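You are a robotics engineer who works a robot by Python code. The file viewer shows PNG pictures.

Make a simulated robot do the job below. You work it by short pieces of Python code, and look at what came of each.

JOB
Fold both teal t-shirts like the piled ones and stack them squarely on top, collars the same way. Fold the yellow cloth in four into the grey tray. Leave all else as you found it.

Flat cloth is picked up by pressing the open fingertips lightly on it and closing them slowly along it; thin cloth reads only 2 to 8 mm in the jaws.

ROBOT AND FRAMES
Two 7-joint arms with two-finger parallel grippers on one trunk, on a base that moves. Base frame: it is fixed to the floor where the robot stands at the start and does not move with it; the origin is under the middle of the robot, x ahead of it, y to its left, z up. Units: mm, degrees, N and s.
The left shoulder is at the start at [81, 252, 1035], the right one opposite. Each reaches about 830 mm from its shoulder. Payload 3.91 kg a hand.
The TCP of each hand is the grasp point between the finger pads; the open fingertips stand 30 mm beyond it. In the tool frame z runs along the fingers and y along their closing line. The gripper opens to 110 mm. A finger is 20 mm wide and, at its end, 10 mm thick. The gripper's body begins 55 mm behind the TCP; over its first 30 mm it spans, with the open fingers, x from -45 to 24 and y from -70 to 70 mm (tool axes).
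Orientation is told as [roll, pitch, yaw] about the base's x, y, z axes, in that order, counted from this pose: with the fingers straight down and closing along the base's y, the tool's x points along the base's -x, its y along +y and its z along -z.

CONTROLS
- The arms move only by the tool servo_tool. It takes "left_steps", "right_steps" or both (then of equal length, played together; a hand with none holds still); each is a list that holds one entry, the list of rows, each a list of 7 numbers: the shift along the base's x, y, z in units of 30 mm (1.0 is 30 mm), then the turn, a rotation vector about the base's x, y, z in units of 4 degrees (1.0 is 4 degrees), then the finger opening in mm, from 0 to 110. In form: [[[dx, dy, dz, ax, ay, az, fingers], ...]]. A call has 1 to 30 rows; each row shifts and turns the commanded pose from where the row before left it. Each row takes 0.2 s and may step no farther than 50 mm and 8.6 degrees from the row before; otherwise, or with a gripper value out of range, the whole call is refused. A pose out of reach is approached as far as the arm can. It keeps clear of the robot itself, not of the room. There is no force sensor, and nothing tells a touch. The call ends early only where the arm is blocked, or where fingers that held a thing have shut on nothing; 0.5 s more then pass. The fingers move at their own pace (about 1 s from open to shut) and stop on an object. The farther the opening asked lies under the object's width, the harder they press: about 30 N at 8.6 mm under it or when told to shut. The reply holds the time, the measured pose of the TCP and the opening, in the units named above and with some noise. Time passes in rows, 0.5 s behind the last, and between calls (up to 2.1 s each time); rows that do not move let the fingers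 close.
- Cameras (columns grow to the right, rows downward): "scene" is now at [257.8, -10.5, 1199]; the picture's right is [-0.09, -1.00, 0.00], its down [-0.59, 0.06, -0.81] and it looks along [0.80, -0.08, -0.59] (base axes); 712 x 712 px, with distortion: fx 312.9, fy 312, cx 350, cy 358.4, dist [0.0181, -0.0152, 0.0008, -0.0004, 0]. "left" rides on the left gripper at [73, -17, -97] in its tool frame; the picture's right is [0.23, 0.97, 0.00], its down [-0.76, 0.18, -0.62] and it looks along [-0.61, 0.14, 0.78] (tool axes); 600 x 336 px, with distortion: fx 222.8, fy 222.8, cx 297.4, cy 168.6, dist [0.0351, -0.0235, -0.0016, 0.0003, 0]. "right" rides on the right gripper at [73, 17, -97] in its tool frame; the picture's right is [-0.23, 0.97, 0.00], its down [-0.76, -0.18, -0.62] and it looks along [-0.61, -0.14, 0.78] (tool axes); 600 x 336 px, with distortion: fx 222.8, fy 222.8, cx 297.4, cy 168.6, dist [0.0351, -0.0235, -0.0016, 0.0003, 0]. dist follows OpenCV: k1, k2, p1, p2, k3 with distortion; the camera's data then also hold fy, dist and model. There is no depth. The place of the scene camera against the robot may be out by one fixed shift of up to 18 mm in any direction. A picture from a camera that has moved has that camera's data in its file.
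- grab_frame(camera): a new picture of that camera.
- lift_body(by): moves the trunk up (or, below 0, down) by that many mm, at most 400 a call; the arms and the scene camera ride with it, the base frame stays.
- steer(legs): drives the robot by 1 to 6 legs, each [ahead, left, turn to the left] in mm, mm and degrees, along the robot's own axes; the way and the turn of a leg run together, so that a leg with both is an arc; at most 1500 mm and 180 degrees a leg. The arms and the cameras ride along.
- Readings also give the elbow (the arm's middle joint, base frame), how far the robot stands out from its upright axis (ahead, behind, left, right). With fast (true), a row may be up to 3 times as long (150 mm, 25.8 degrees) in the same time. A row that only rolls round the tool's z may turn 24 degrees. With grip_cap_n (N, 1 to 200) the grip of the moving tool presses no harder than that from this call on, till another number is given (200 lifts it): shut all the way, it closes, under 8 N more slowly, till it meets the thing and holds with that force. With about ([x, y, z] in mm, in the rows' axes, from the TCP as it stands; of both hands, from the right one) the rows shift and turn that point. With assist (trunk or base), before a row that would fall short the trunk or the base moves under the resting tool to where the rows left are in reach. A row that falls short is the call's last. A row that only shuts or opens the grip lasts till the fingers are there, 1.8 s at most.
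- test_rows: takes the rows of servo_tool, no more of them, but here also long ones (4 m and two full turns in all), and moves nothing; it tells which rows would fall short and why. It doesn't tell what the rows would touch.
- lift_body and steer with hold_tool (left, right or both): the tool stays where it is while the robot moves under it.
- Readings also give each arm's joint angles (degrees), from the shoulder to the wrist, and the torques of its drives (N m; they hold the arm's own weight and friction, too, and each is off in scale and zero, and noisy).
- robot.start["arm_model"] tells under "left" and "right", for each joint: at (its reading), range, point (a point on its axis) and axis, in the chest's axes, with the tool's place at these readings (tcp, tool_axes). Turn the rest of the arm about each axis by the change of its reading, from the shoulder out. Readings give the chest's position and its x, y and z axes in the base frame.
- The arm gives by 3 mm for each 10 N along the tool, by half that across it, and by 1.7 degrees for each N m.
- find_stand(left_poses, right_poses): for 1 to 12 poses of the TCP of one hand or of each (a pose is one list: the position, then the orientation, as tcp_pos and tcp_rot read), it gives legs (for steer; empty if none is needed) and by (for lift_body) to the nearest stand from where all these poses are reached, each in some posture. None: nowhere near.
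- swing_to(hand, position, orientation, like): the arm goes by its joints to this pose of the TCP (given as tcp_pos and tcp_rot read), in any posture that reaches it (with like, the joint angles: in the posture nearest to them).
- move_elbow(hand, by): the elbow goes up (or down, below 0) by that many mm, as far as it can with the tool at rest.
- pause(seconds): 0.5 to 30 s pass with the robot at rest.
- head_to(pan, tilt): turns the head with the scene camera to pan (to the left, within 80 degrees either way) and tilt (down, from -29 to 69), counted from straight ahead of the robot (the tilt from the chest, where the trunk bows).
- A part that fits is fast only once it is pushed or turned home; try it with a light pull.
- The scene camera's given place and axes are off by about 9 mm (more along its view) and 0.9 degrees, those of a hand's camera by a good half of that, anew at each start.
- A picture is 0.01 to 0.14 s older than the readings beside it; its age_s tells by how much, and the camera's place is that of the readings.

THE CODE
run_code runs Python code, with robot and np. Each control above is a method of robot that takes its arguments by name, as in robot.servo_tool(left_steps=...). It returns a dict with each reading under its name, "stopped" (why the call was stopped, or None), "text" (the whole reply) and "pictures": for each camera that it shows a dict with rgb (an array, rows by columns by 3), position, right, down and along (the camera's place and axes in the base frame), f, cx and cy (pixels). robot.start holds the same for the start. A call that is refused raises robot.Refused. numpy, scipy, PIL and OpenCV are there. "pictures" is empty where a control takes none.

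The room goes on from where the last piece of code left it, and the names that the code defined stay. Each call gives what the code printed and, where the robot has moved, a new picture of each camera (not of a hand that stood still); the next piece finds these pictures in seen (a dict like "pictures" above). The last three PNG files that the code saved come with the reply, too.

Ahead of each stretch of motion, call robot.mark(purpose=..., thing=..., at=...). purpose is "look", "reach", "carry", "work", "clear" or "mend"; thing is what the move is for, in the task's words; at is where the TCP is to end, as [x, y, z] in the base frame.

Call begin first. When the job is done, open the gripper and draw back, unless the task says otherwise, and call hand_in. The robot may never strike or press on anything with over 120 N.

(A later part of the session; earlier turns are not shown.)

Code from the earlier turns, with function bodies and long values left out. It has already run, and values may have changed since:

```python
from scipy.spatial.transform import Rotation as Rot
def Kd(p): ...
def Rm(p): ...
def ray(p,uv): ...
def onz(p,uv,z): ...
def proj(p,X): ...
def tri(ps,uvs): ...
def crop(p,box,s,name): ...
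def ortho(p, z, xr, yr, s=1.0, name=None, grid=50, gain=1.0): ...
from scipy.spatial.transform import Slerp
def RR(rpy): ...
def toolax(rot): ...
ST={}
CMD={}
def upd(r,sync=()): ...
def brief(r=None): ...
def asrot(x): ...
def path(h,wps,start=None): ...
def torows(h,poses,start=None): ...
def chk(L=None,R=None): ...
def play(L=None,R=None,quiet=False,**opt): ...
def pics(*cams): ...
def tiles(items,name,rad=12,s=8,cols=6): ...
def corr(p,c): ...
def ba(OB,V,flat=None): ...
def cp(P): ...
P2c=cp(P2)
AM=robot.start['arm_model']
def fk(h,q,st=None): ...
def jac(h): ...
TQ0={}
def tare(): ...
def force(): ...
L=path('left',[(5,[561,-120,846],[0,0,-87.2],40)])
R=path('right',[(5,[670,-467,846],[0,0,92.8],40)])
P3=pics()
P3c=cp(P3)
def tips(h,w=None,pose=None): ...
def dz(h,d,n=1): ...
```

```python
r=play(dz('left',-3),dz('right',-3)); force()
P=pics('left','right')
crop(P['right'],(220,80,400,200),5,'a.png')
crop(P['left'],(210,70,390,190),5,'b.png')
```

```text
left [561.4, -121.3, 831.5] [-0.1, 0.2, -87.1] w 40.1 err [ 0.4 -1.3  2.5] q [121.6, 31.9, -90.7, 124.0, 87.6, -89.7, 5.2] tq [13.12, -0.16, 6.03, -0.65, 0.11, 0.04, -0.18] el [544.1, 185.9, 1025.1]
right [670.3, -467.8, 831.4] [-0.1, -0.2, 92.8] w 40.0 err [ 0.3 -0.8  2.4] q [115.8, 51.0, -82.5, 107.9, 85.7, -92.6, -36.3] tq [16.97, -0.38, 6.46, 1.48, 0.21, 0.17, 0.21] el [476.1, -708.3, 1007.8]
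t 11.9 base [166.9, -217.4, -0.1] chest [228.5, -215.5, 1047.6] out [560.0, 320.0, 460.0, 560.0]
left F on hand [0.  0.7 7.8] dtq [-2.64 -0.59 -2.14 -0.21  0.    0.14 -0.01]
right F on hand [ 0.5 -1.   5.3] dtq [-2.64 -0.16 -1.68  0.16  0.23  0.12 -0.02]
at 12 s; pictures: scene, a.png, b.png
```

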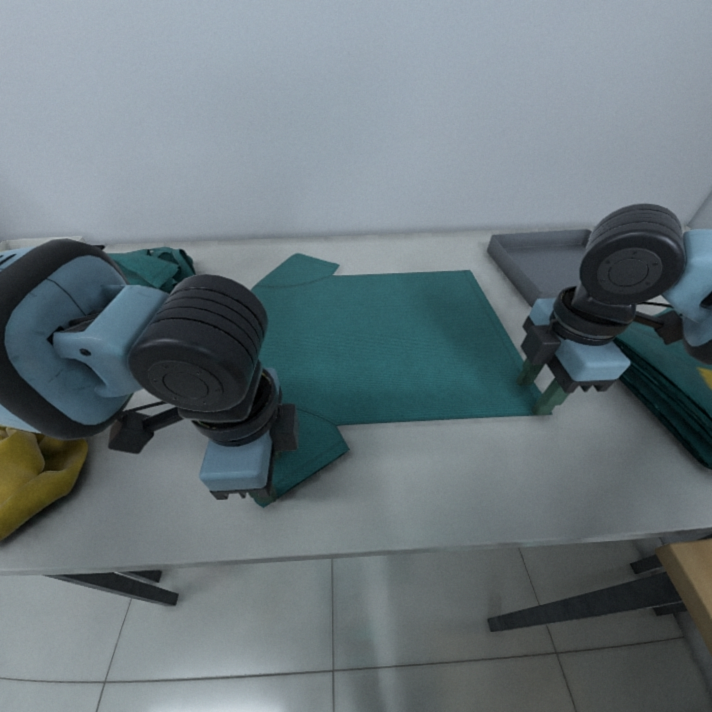

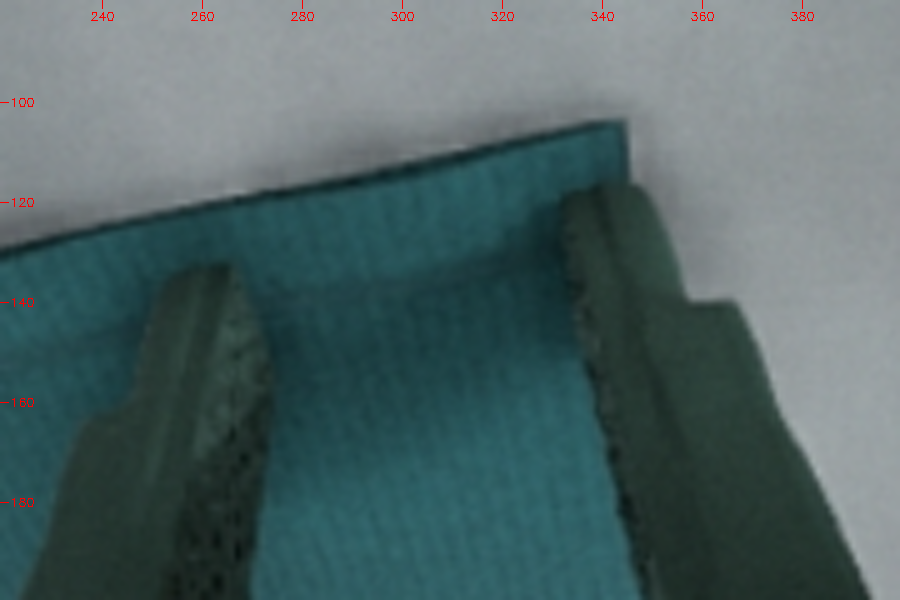

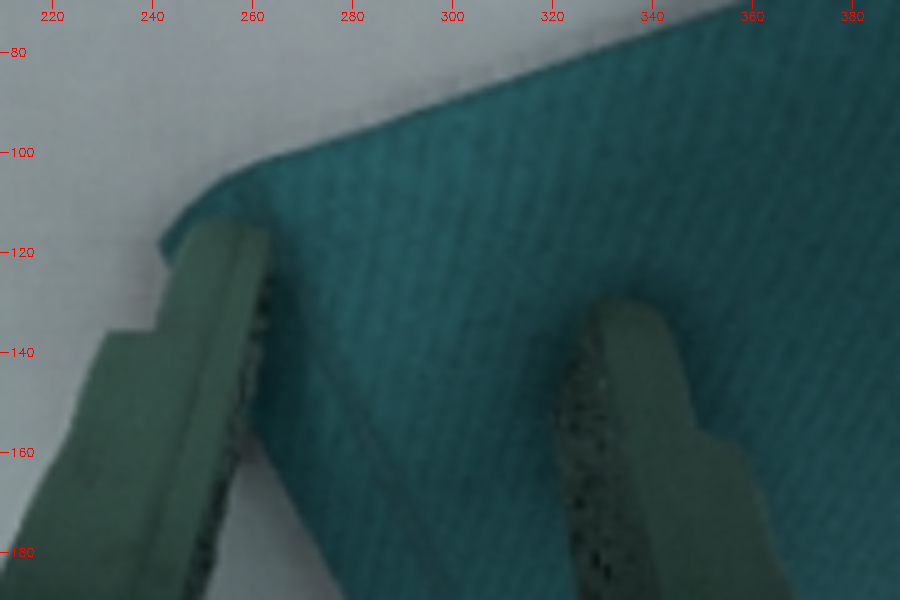

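```python
U=np.array([np.cos(np.radians(2.8)),np.sin(np.radians(2.8)),0]); Vv=np.array([-U[1],U[0],0])
def pinch(h,shift,n=7,rise=0.8):
    p,q,g=CMD[h]; out=[]
    for i in range(1,n+1):
        f=i/n; w=g+(8-g)*f
        out.append((p+np.array(shift)*f+[0,0,rise*f],q,w))
    out+=[(out[-1][0],q,0.)]*2
    return out
robot.mark(purpose="work",thing="flat teal t-shirt, pinch near side",at=[577,-119,830])
r=play(pinch('left',16*U),pinch('right',16*U))
P=pics('left','right')
crop(P['right'],(200,60,400,220),5,'a.png')
crop(P['left'],(200,60,400,220),5,'b.png')
```

```text
left [577.8, -120.5, 831.5] [0.0, 0.2, -86.9] w 3.5 err [ 0.8 -1.3  1.7] q [121.5, 31.8, -90.5, 121.0, 87.6, -89.8, 2.4] tq [14.63, -0.91, 6.12, -0.55, 0.01, -0.16, -0.29] el [545.2, 186.1, 1025.1]
right [686.0, -466.9, 831.4] [0.0, -0.3, 92.6] w 3.3 err [ 0.  -0.7  1.6] q [115.9, 49.1, -82.3, 104.0, 85.6, -92.8, -38.2] tq [18.97, -0.95, 6.85, 0.99, 0.23, -0.05, 0.18] el [483.9, -700.0, 1008.1]
t 14.5 base [166.9, -217.4, -0.1] chest [228.4, -215.5, 1047.5] out [580.0, 320.0, 460.0, 560.0]
at 15 s; pictures: scene, right, left, a.png, b.png
```

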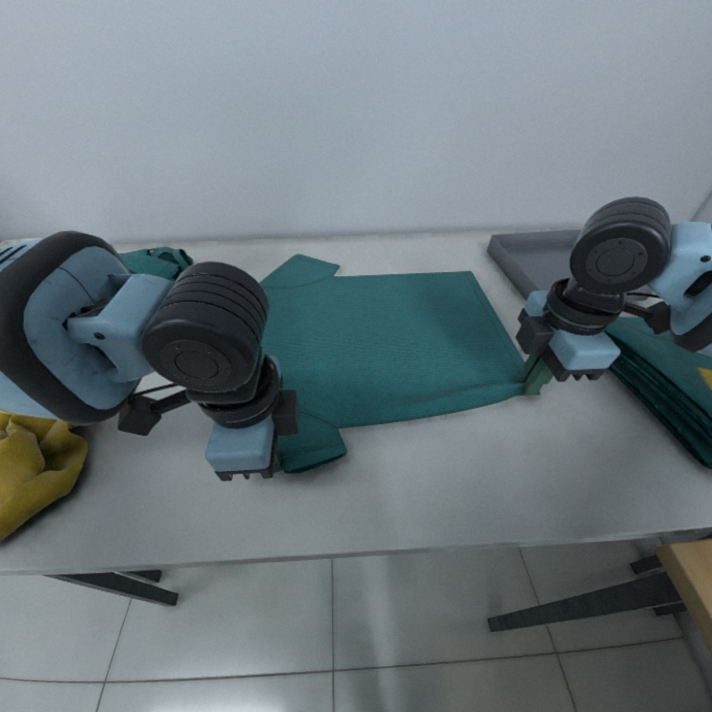

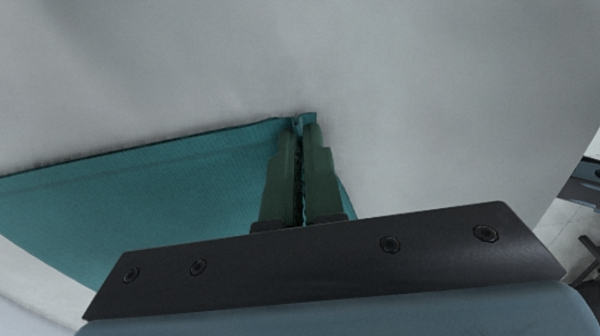

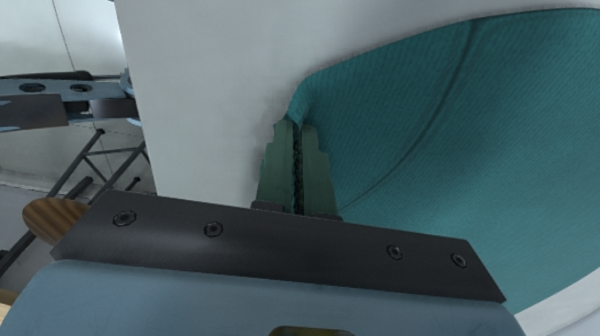

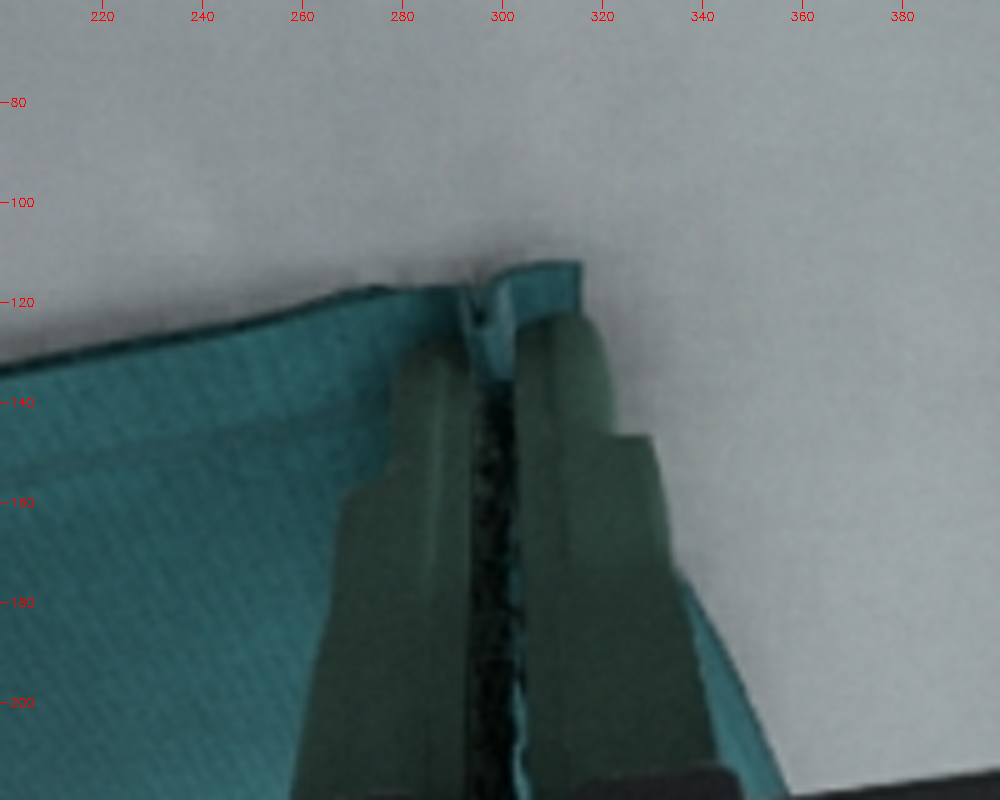

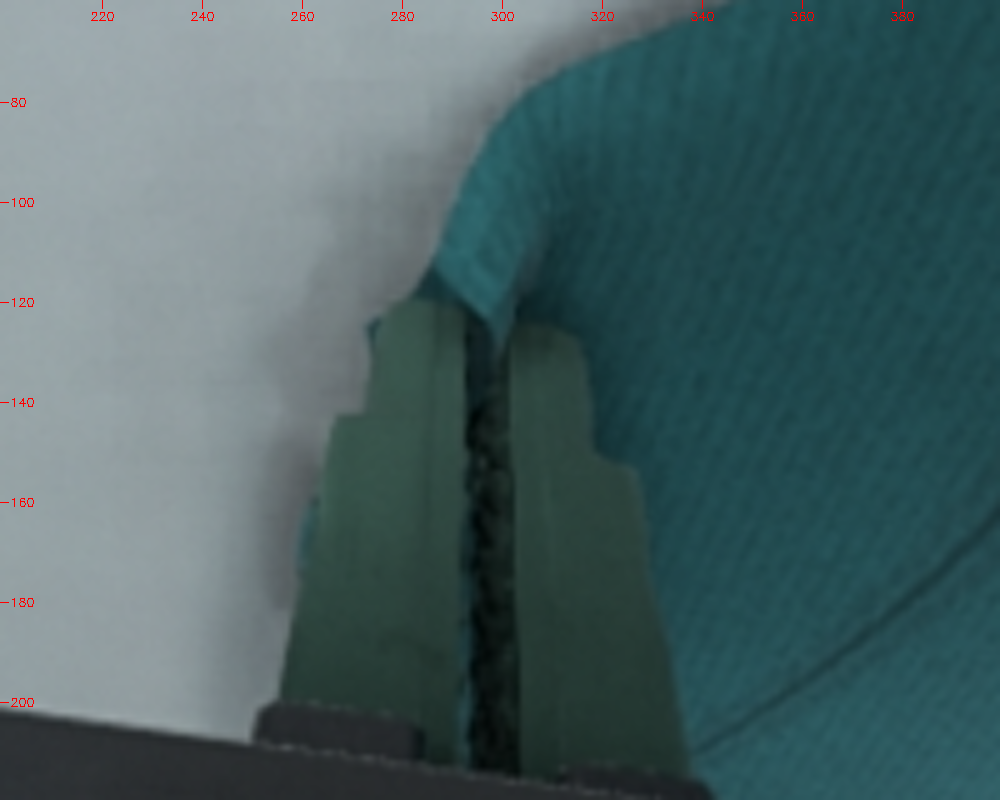

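```python
C0=np.array([806.8,-150,0]); ZT=831.5
def uv(p): d=np.array([p[0],p[1],0])-C0; return d@U,d@Vv
def xy(u,v,z): return C0+u*U+v*Vv+[0,0,z]
def arc(h,end,H,n,rot=None,zs=None):
    p,q,g=CMD[h]; end=np.array(end,float); out=[]
    sl=Slerp([0,1],Rot.concatenate([q,q if rot is None else asrot(rot)]))
    for i in range(1,n+1):
        f=i/n; f=0.6*f+0.4*(3*f*f-2*f**3); a=np.pi*f; s=(1-np.cos(a))/2
        s=0.75*s+0.25*f
        pp=p+(end-p)*s; pp[2]+=H*np.sin(a)
        out.append((pp,sl(s),g))
    return out
print(uv(CMD['left'][0]),uv(CMD['right'][0]))
vl=uv(CMD['left'][0])[1];vr=uv(CMD['right'][0])[1]
L=arc('left',xy(25,vl,ZT+22),92,14); R=arc('right',xy(-62,vr,ZT+22),32,14)
chk(L,R)
robot.mark(purpose="work",thing="flat teal t-shirt, fold near side in",at=list(L[-1][0]))
r=play(L,R)
```

```text
(np.float64(-228.04105546465607), np.float64(41.97145753600476)) (np.float64(-136.12205661351757), np.float64(-309.9388970291947))
left 14 max step 31.200000000000003 max turn 0.0
right 14 max step 10.200000000000001 max turn 0.0
every row is in reach
left [830.1, -107.4, 853.1] [0.1, -0.1, -87.0] w 3.5 err [ 0.4 -0.5 -0.4] q [123.9, 11.3, -88.6, 52.2, 89.2, -91.1, -46.0] tq [22.35, 0.49, 6.55, -0.47, -0.07, -0.09, -0.18] el [578.1, 72.1, 1036.8]
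right [760.0, -463.5, 853.3] [-0.2, 0.2, 92.6] w 3.3 err [-0.  -0.9 -0.2] q [118.7, 39.4, -80.8, 84.6, 85.2, -95.6, -48.1] tq [23.61, -0.62, 7.88, 1.08, 0.02, -0.05, 0.18] el [519.9, -655.9, 1016.0]
t 17.9 base [166.9, -217.4, -0.1] chest [228.9, -215.8, 1046.9] out [720.0, 320.0, 360.0, 510.0]
at 18 s; pictures: scene, right, left
```

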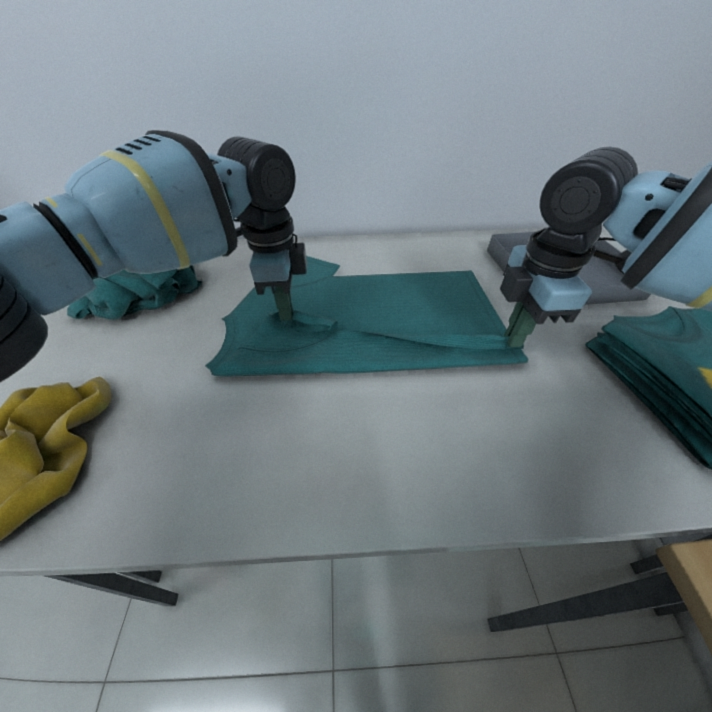

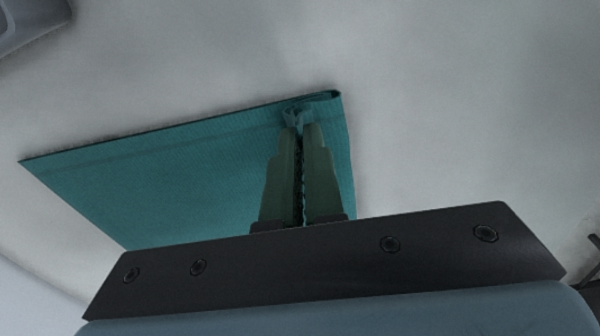

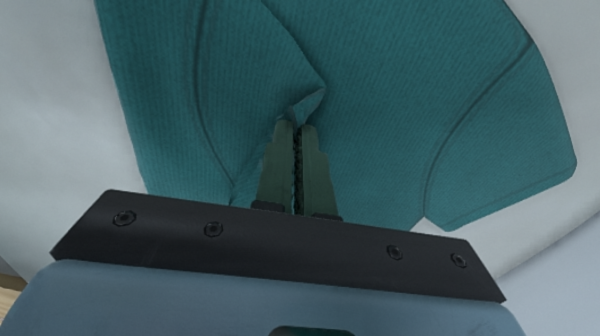

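```python
P=cp(pics())
ortho(P['scene'],805,(620,1130),(-540,100),1.6,'a.png',50)
crop(P['right'],(220,60,400,200),5,'b.png')
e=onz(P['scene'],[(216,376),(300,374),(400,371),(528,363)],803); print([np.round(uv(x)) for x in e])
e=onz(P['scene'],[(340,274.5),(471,271)],804); print([np.round(uv(x)) for x in e])
```

```text
[array([-86., 145.]), array([-90.,  18.]), array([ -93., -135.]), array([ -89., -335.])]
[array([181., -51.]), array([ 174., -328.])]
at 18 s; pictures: a.png, b.png
```

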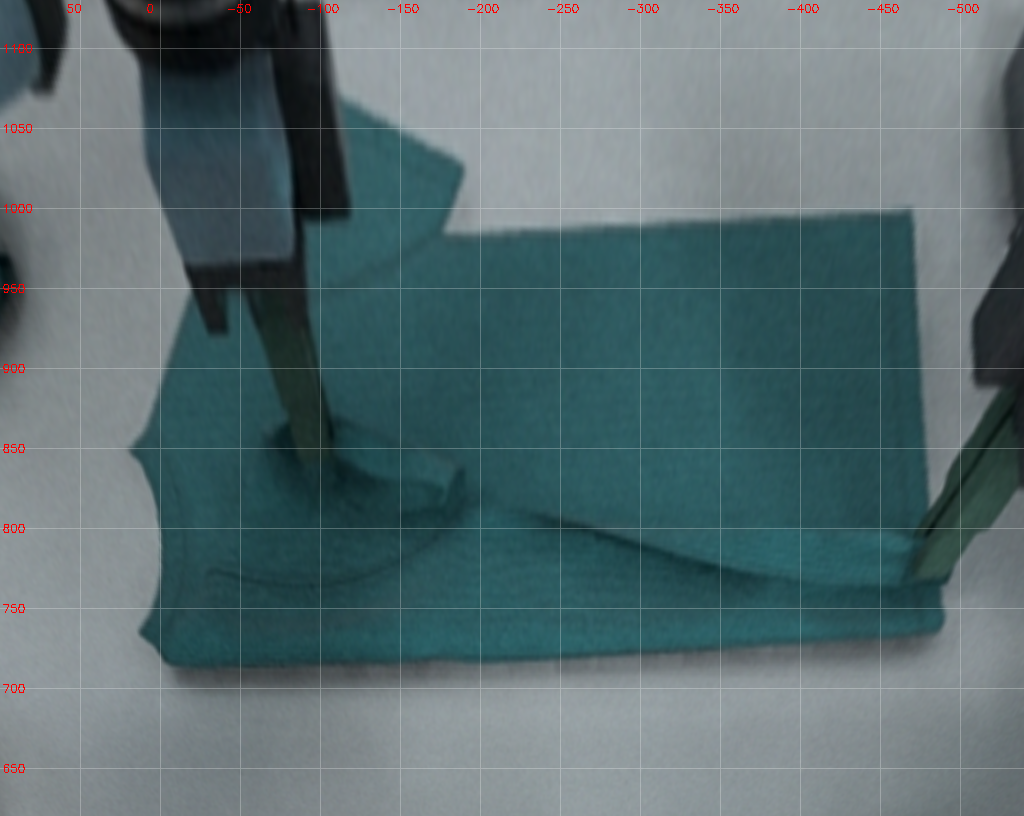

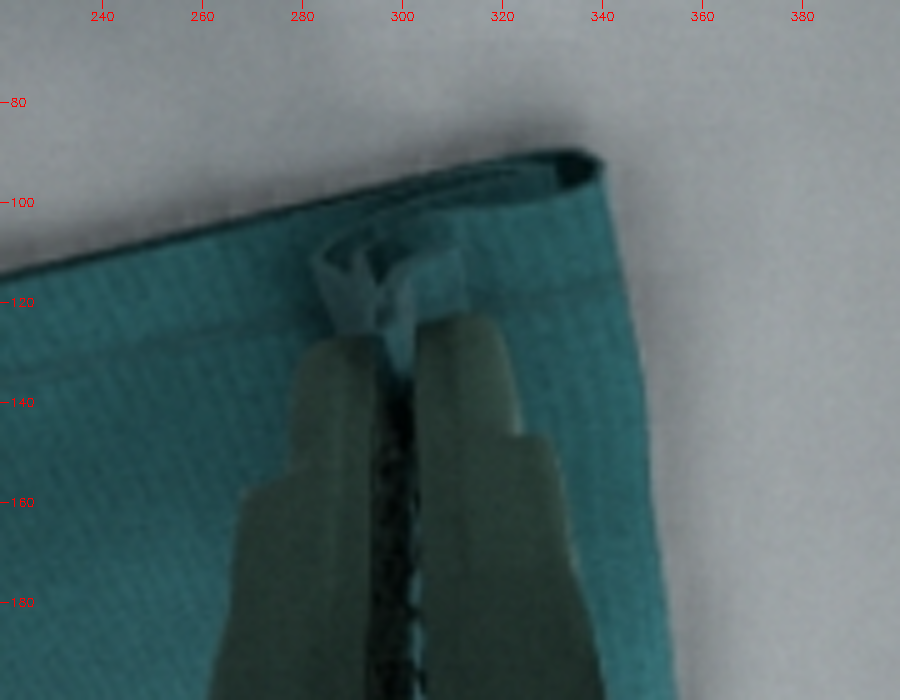

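```python
def rel(h,d,n=2,rot=None,g=None): return path(h,[(n,CMD[h][0]+np.array(d,float),rot,g)])
r=play(rel('left',-24*U+[0,0,-3],3),rel('right',-22*U+[0,0,-3],3))
P=cp(pics())
ortho(P['scene'],805,(620,1130),(-540,100),1.6,'a.png',50)
crop(P['right'],(220,60,400,200),5,'b.png')
```

```text
left [805.8, -109.0, 850.8] [0.1, -0.1, -87.0] w 3.5 err [ 0.1 -1.   0.3] q [123.4, 15.6, -88.5, 62.7, 89.0, -91.0, -39.8] tq [20.9, -0.92, 7.22, -0.73, 0.07, -0.14, -0.21] el [575.0, 96.0, 1034.9]
right [738.8, -464.2, 850.2] [0.1, -0.3, 92.6] w 3.3 err [ 0.8 -0.5 -0.3] q [118.5, 42.4, -81.5, 90.3, 86.3, -94.8, -45.2] tq [22.9, -1.22, 7.89, 0.73, 0.17, -0.21, 0.18] el [509.9, -669.9, 1016.0]
t 19.0 base [166.9, -217.4, -0.1] chest [228.8, -215.8, 1047.2] out [700.0, 320.0, 380.0, 530.0]
at 19 s; pictures: scene, right, left, a.png, b.png
```

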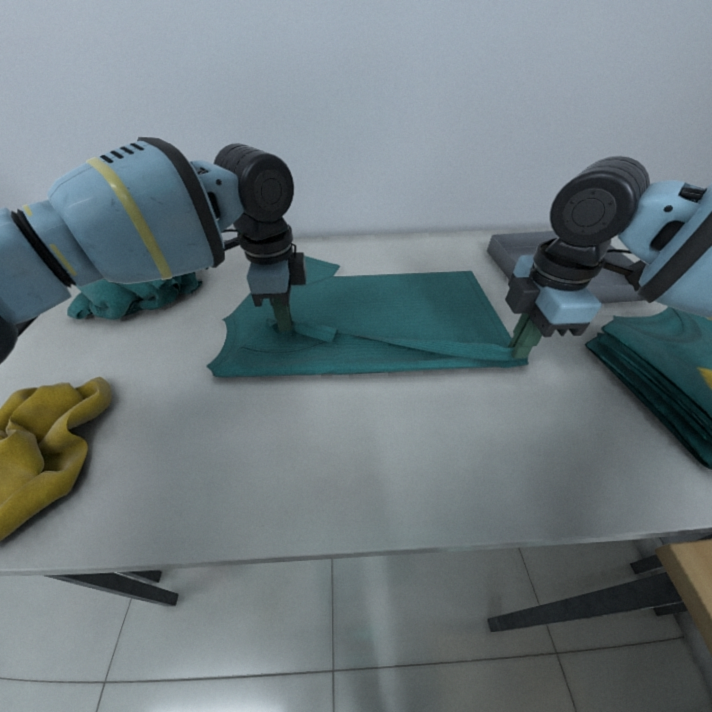

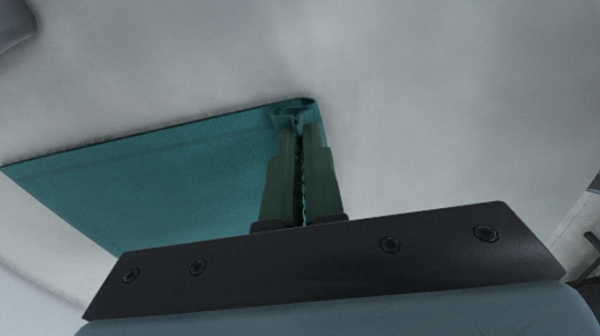

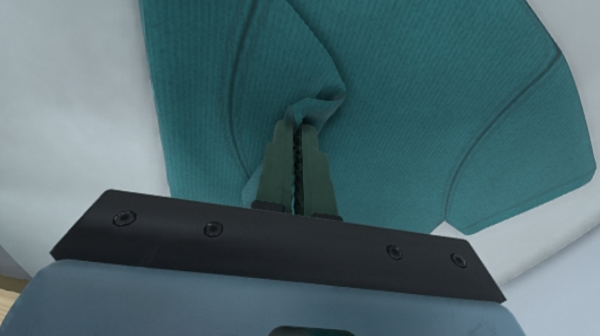

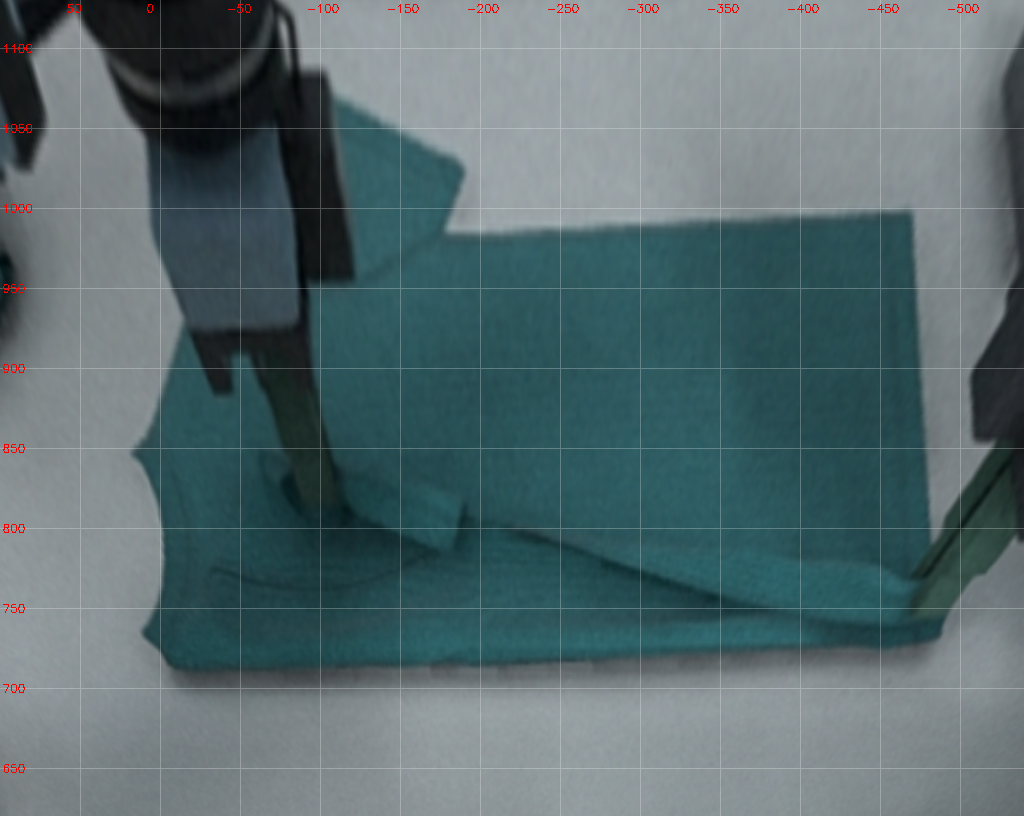

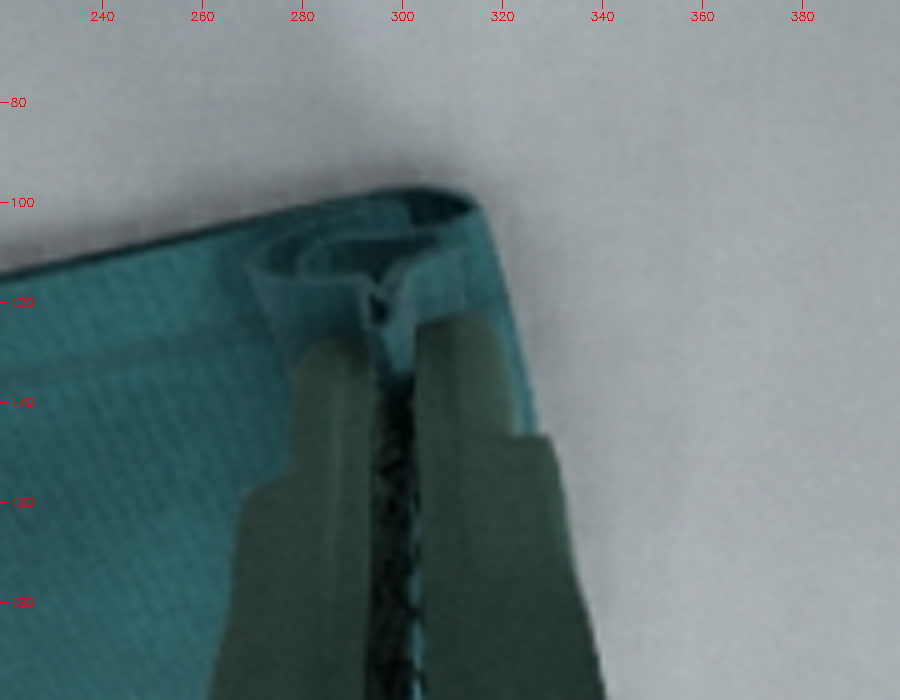

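```python
def seq(h,steps):
    p=CMD[h][0].copy(); w=[]
    for n,d,rot,g in steps:
        p=p+np.array(d,float); w.append((n,p.copy(),rot,g))
    return path(h,w)
L=seq('left',[(3,22*U+[0,0,-1],None,None),(3,2*U,None,36)])
R=seq('right',[(3,20*U+[0,0,-1],None,None),(3,2*U,None,36)])
r=play(L,R)
P=cp(pics())
ortho(P['scene'],805,(620,1130),(-540,100),1.6,'a.png',50)
crop(P['right'],(220,60,400,200),5,'b.png')
```

```text
left [830.3, -107.9, 849.5] [0.0, -0.1, -87.0] w 36.3 err [ 0.6 -1.   0. ] q [123.3, 11.1, -88.1, 51.9, 88.6, -91.1, -46.2] tq [21.87, -0.09, 6.37, -0.52, 0.03, -0.07, -0.29] el [577.9, 71.0, 1034.1]
right [760.4, -463.7, 849.1] [0.3, 0.2, 92.6] w 36.3 err [ 0.4 -1.1 -0.4] q [118.7, 39.1, -81.6, 84.0, 85.6, -95.1, -48.3] tq [23.98, -0.9, 8.05, 1.26, 0.08, -0.06, 0.21] el [521.1, -654.8, 1016.0]
t 25.2 base [166.9, -217.4, -0.1] chest [228.9, -215.8, 1047.2] out [720.0, 320.0, 360.0, 510.0]
at 25 s; pictures: scene, right, left, a.png, b.png
```

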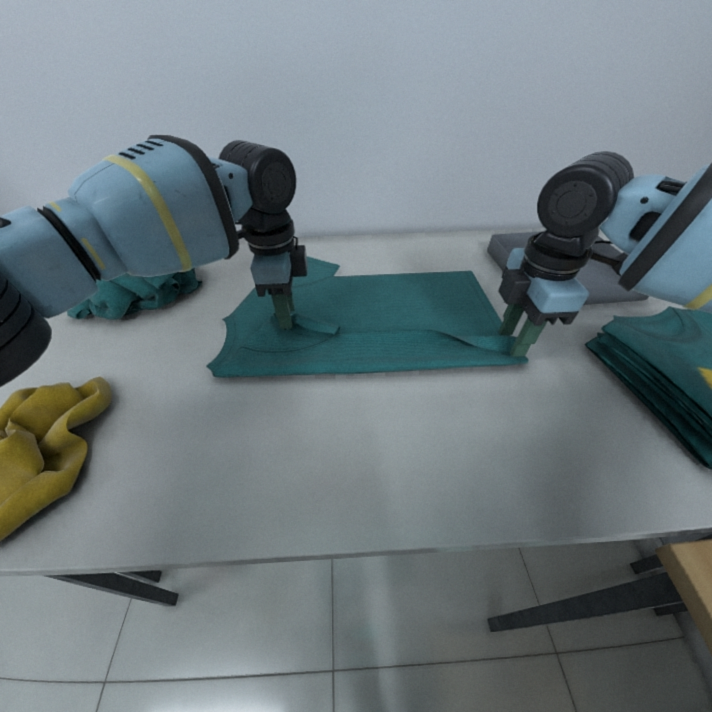

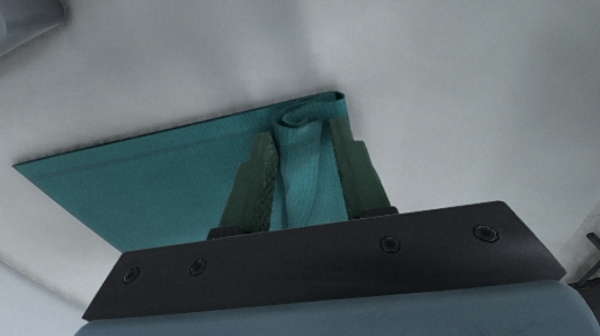

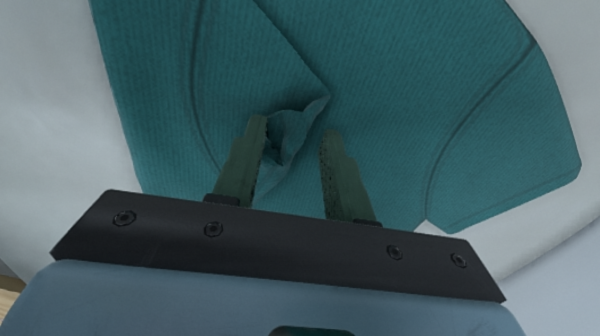

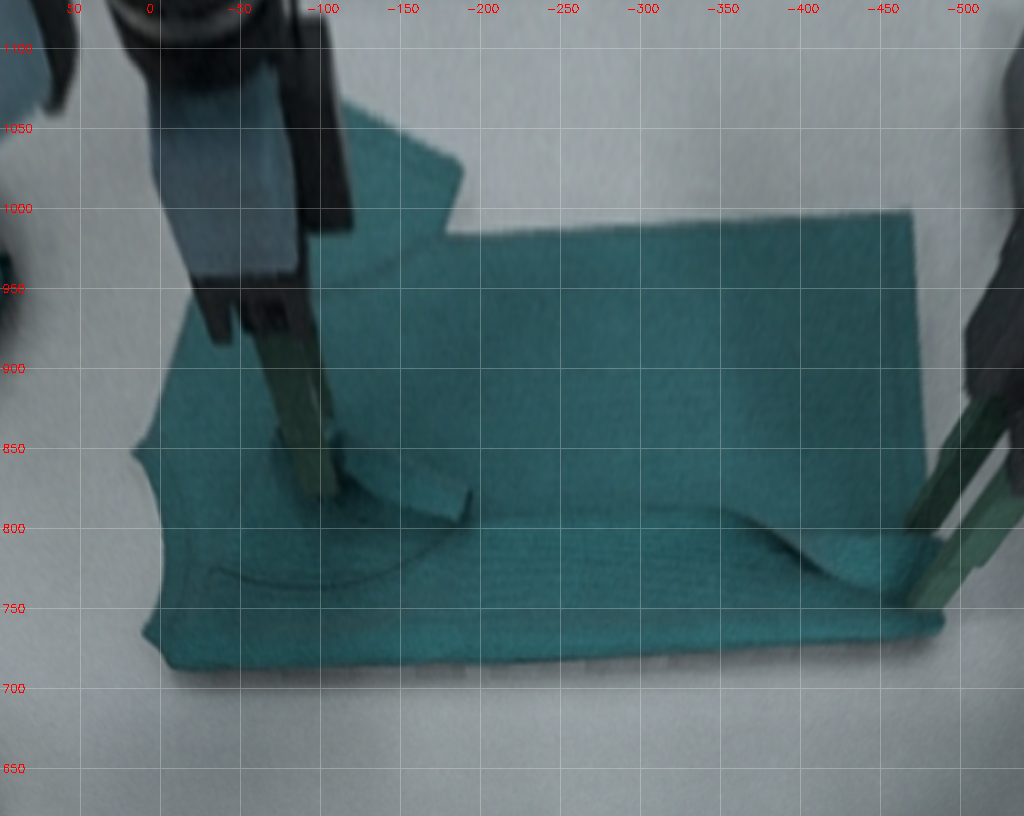

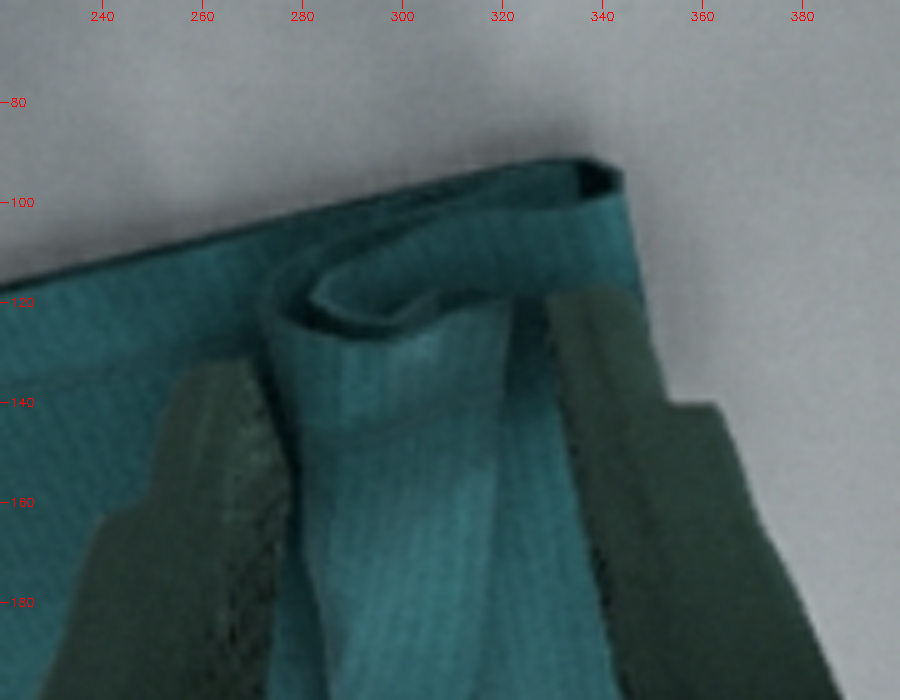

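```python
def tilt(q,axis,deg): return Rot.from_rotvec(np.array(axis,float)/np.linalg.norm(axis)*np.radians(deg))*asrot(q)
ql=CMD['left'][1];qr=CMD['right'][1]
L=seq('left',[(1,3*U+[0,0,-5],None,None),(5,52*U+[0,0,0],tilt(ql,Vv,-12),None),(2,12*U+[0,0,40],tilt(ql,Vv,-16),40)])
R=seq('right',[(1,3*U+[0,0,-5],None,None),(5,58*U+[0,0,0],None,None),(2,15*U+[0,0,40],None,40)])
chk(L,R)
robot.mark(purpose="clear",thing="flat teal t-shirt, smooth the folded edge and lift off",at=list(L[-1][0]))
r=play(L,R)
P=cp(pics())
ortho(P['scene'],805,(620,1130),(-540,100),1.6,'a.png',50)
```

```text
left 8 max step 27.0 max turn 2.4
right 8 max step 27.3 max turn 0.0
every row is in reach
left [896.8, -104.8, 884.4] [16.2, -0.1, -87.2] w 40.3 err [ 0.2 -1.2 -0.1] q [127.1, 7.9, -90.3, 44.4, 81.8, -79.8, -49.8] tq [22.27, 0.32, 5.8, -1.56, -0.18, 0.1, -0.3] el [579.9, 52.0, 1053.0]
right [836.0, -460.1, 884.1] [0.2, 0.1, 92.6] w 40.3 err [ 0.1 -1.2 -0.4] q [124.2, 26.0, -82.3, 56.4, 85.9, -96.9, -62.5] tq [27.22, -1.95, 6.72, 1.06, 0.03, -0.07, 0.16] el [558.1, -587.1, 1040.0]
t 27.7 base [166.9, -217.4, -0.1] chest [229.3, -215.7, 1045.6] out [770.0, 320.0, 340.0, 440.0]
at 28 s; pictures: scene, right, left, a.png
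```

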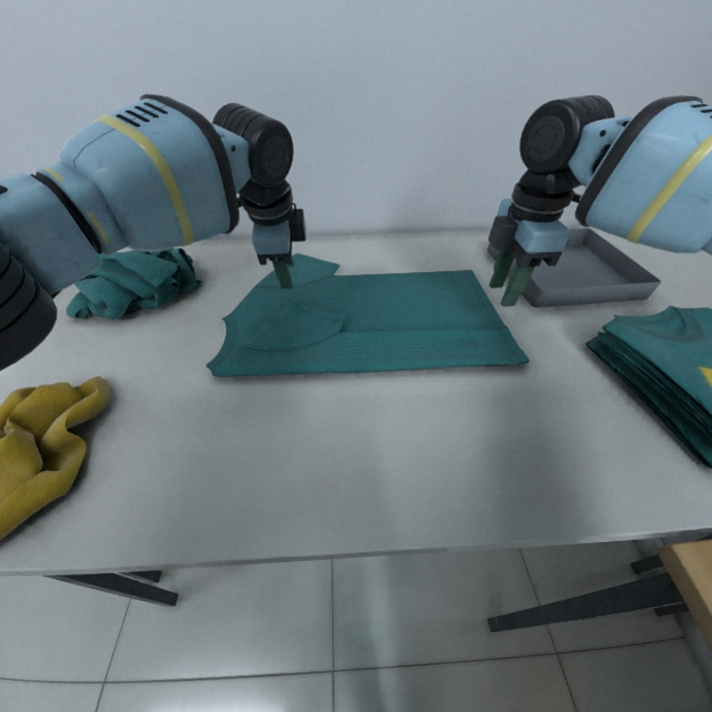

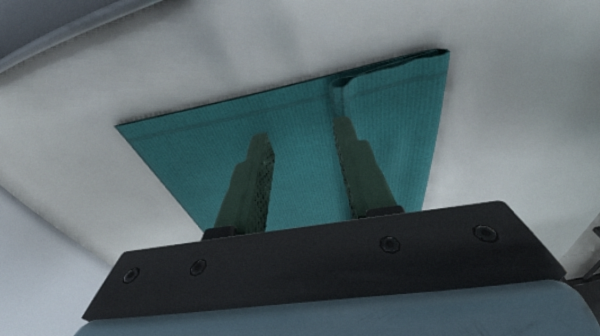

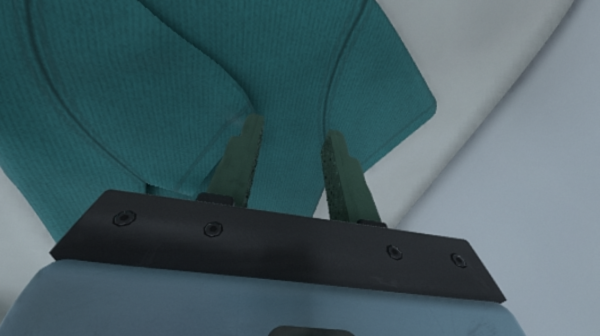

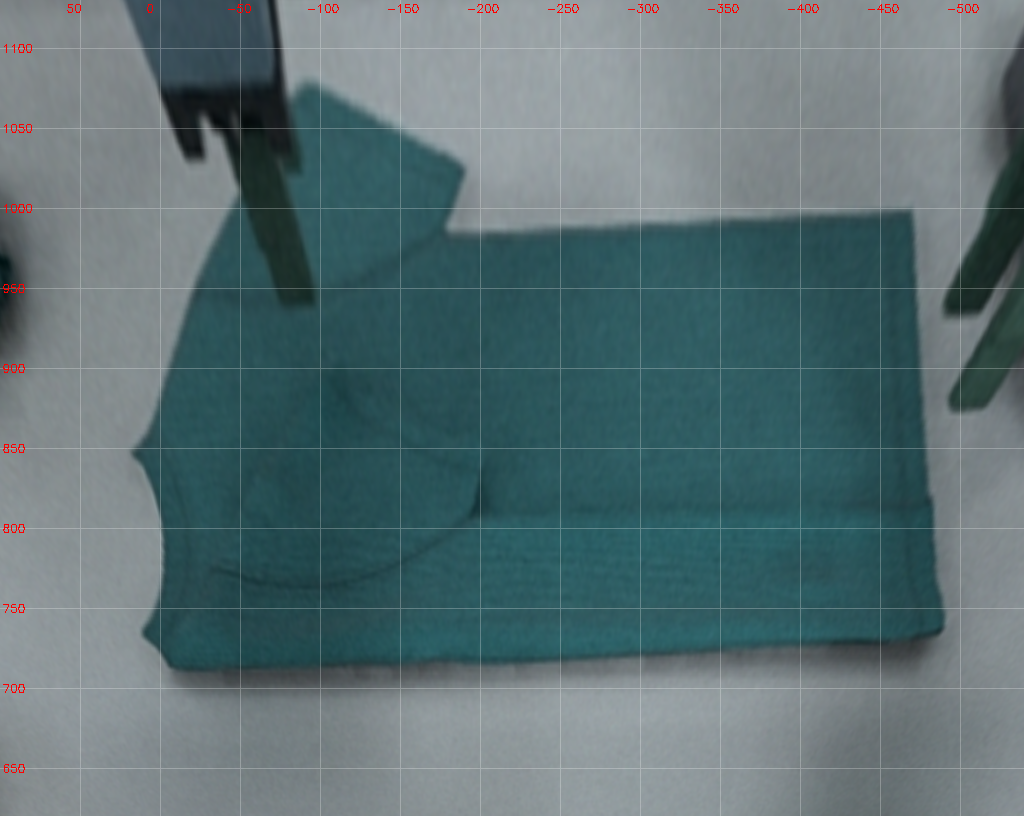

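```python
robot.mark(purpose="reach",thing="flat teal t-shirt, far sleeve and hem corner",at=[1044,-99,846])
r=robot.steer(legs=[[166,0,-6]],hold_tool='both'); upd(r,('left','right')); brief(r)
P4=pics();P=cp(P4)
ortho(P['scene'],804,(620,1150),(-800,100),1.3,'a.png',50)
```

```text
left [896.7, -105.1, 884.7] [16.1, 0.0, -87.6] w 40.3 err [0. 0. 0.] q [129.6, 40.2, -91.4, 107.7, 79.2, -87.0, -13.6] tq [17.05, 0.07, 8.89, -1.95, -0.09, -0.08, -0.21] el [728.9, 179.0, 1060.0]
right [835.0, -460.0, 883.6] [0.0, 0.1, 92.6] w 40.3 err [0. 0. 0.] q [121.8, 38.3, -80.4, 100.9, 89.9, -98.5, -36.4] tq [21.8, -1.28, 8.11, 0.74, 0.14, -0.07, 0.22] el [641.0, -695.1, 1029.1]
t 32.1 base [329.9, -224.2, -6.4] chest [393.8, -230.7, 1045.1] out [590.0, 320.0, 510.0, 510.0]
at 32 s; pictures: scene, a.png
```

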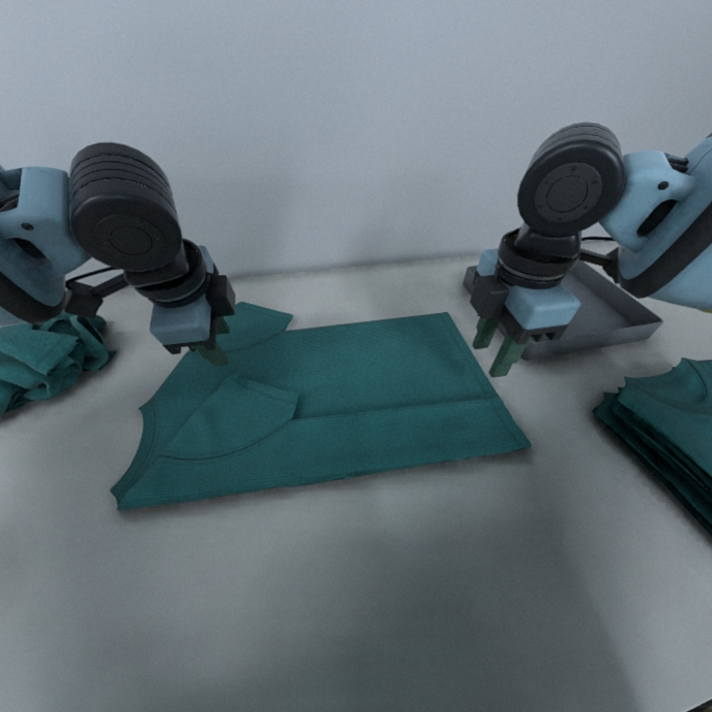

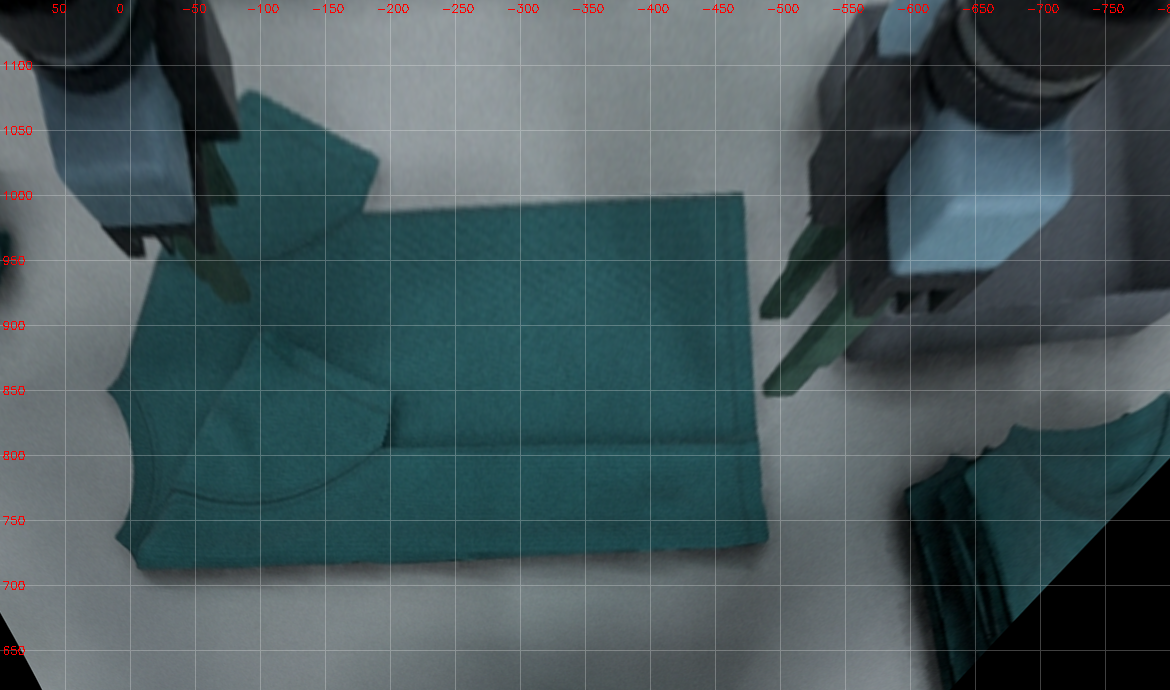

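```python
L=path('left',[(5,[1040,-100,856],[0,0,-87.2],38),(2,[1047,-100,837],None,None),(2,[1047,-100,829.5],None,None)])
R=path('right',[(5,[968,-454,856],[0,0,92.8],38),(2,[974,-453,837],None,None),(2,[974,-453,829.5],None,None)])
chk(L,R)
r=play(L,R)
P=pics('left','right')
crop(P['right'],(200,80,400,200),5,'a.png')
crop(P['left'],(210,70,410,200),5,'b.png')
```

```text
left 9 max step 44.1 max turn 3.24
right 9 max step 41.1 max turn 0.04
every row is in reach
left [1046.6, -100.3, 830.9] [0.0, -0.3, -87.4] w 37.3 err [-0.4 -0.3  1.4] q [122.2, 14.8, -89.4, 40.7, 89.1, -88.8, -55.3] tq [21.07, -0.1, 5.58, -1.03, -0.03, -0.08, -0.22] el [771.0, 38.1, 1027.0]
right [973.8, -453.4, 830.7] [0.0, 0.0, 92.6] w 37.3 err [-0.2 -0.4  1.2] q [118.5, 17.7, -81.8, 56.5, 82.2, -92.7, -60.6] tq [26.36, -1.82, 6.31, 1.6, 0.01, 0.0, 0.19] el [698.0, -591.0, 1009.9]
t 34.1 base [329.8, -224.2, -6.4] chest [393.1, -230.9, 1046.8] out [760.0, 320.0, 370.0, 400.0]
at 34 s; pictures: scene, right, left, a.png, b.png
```

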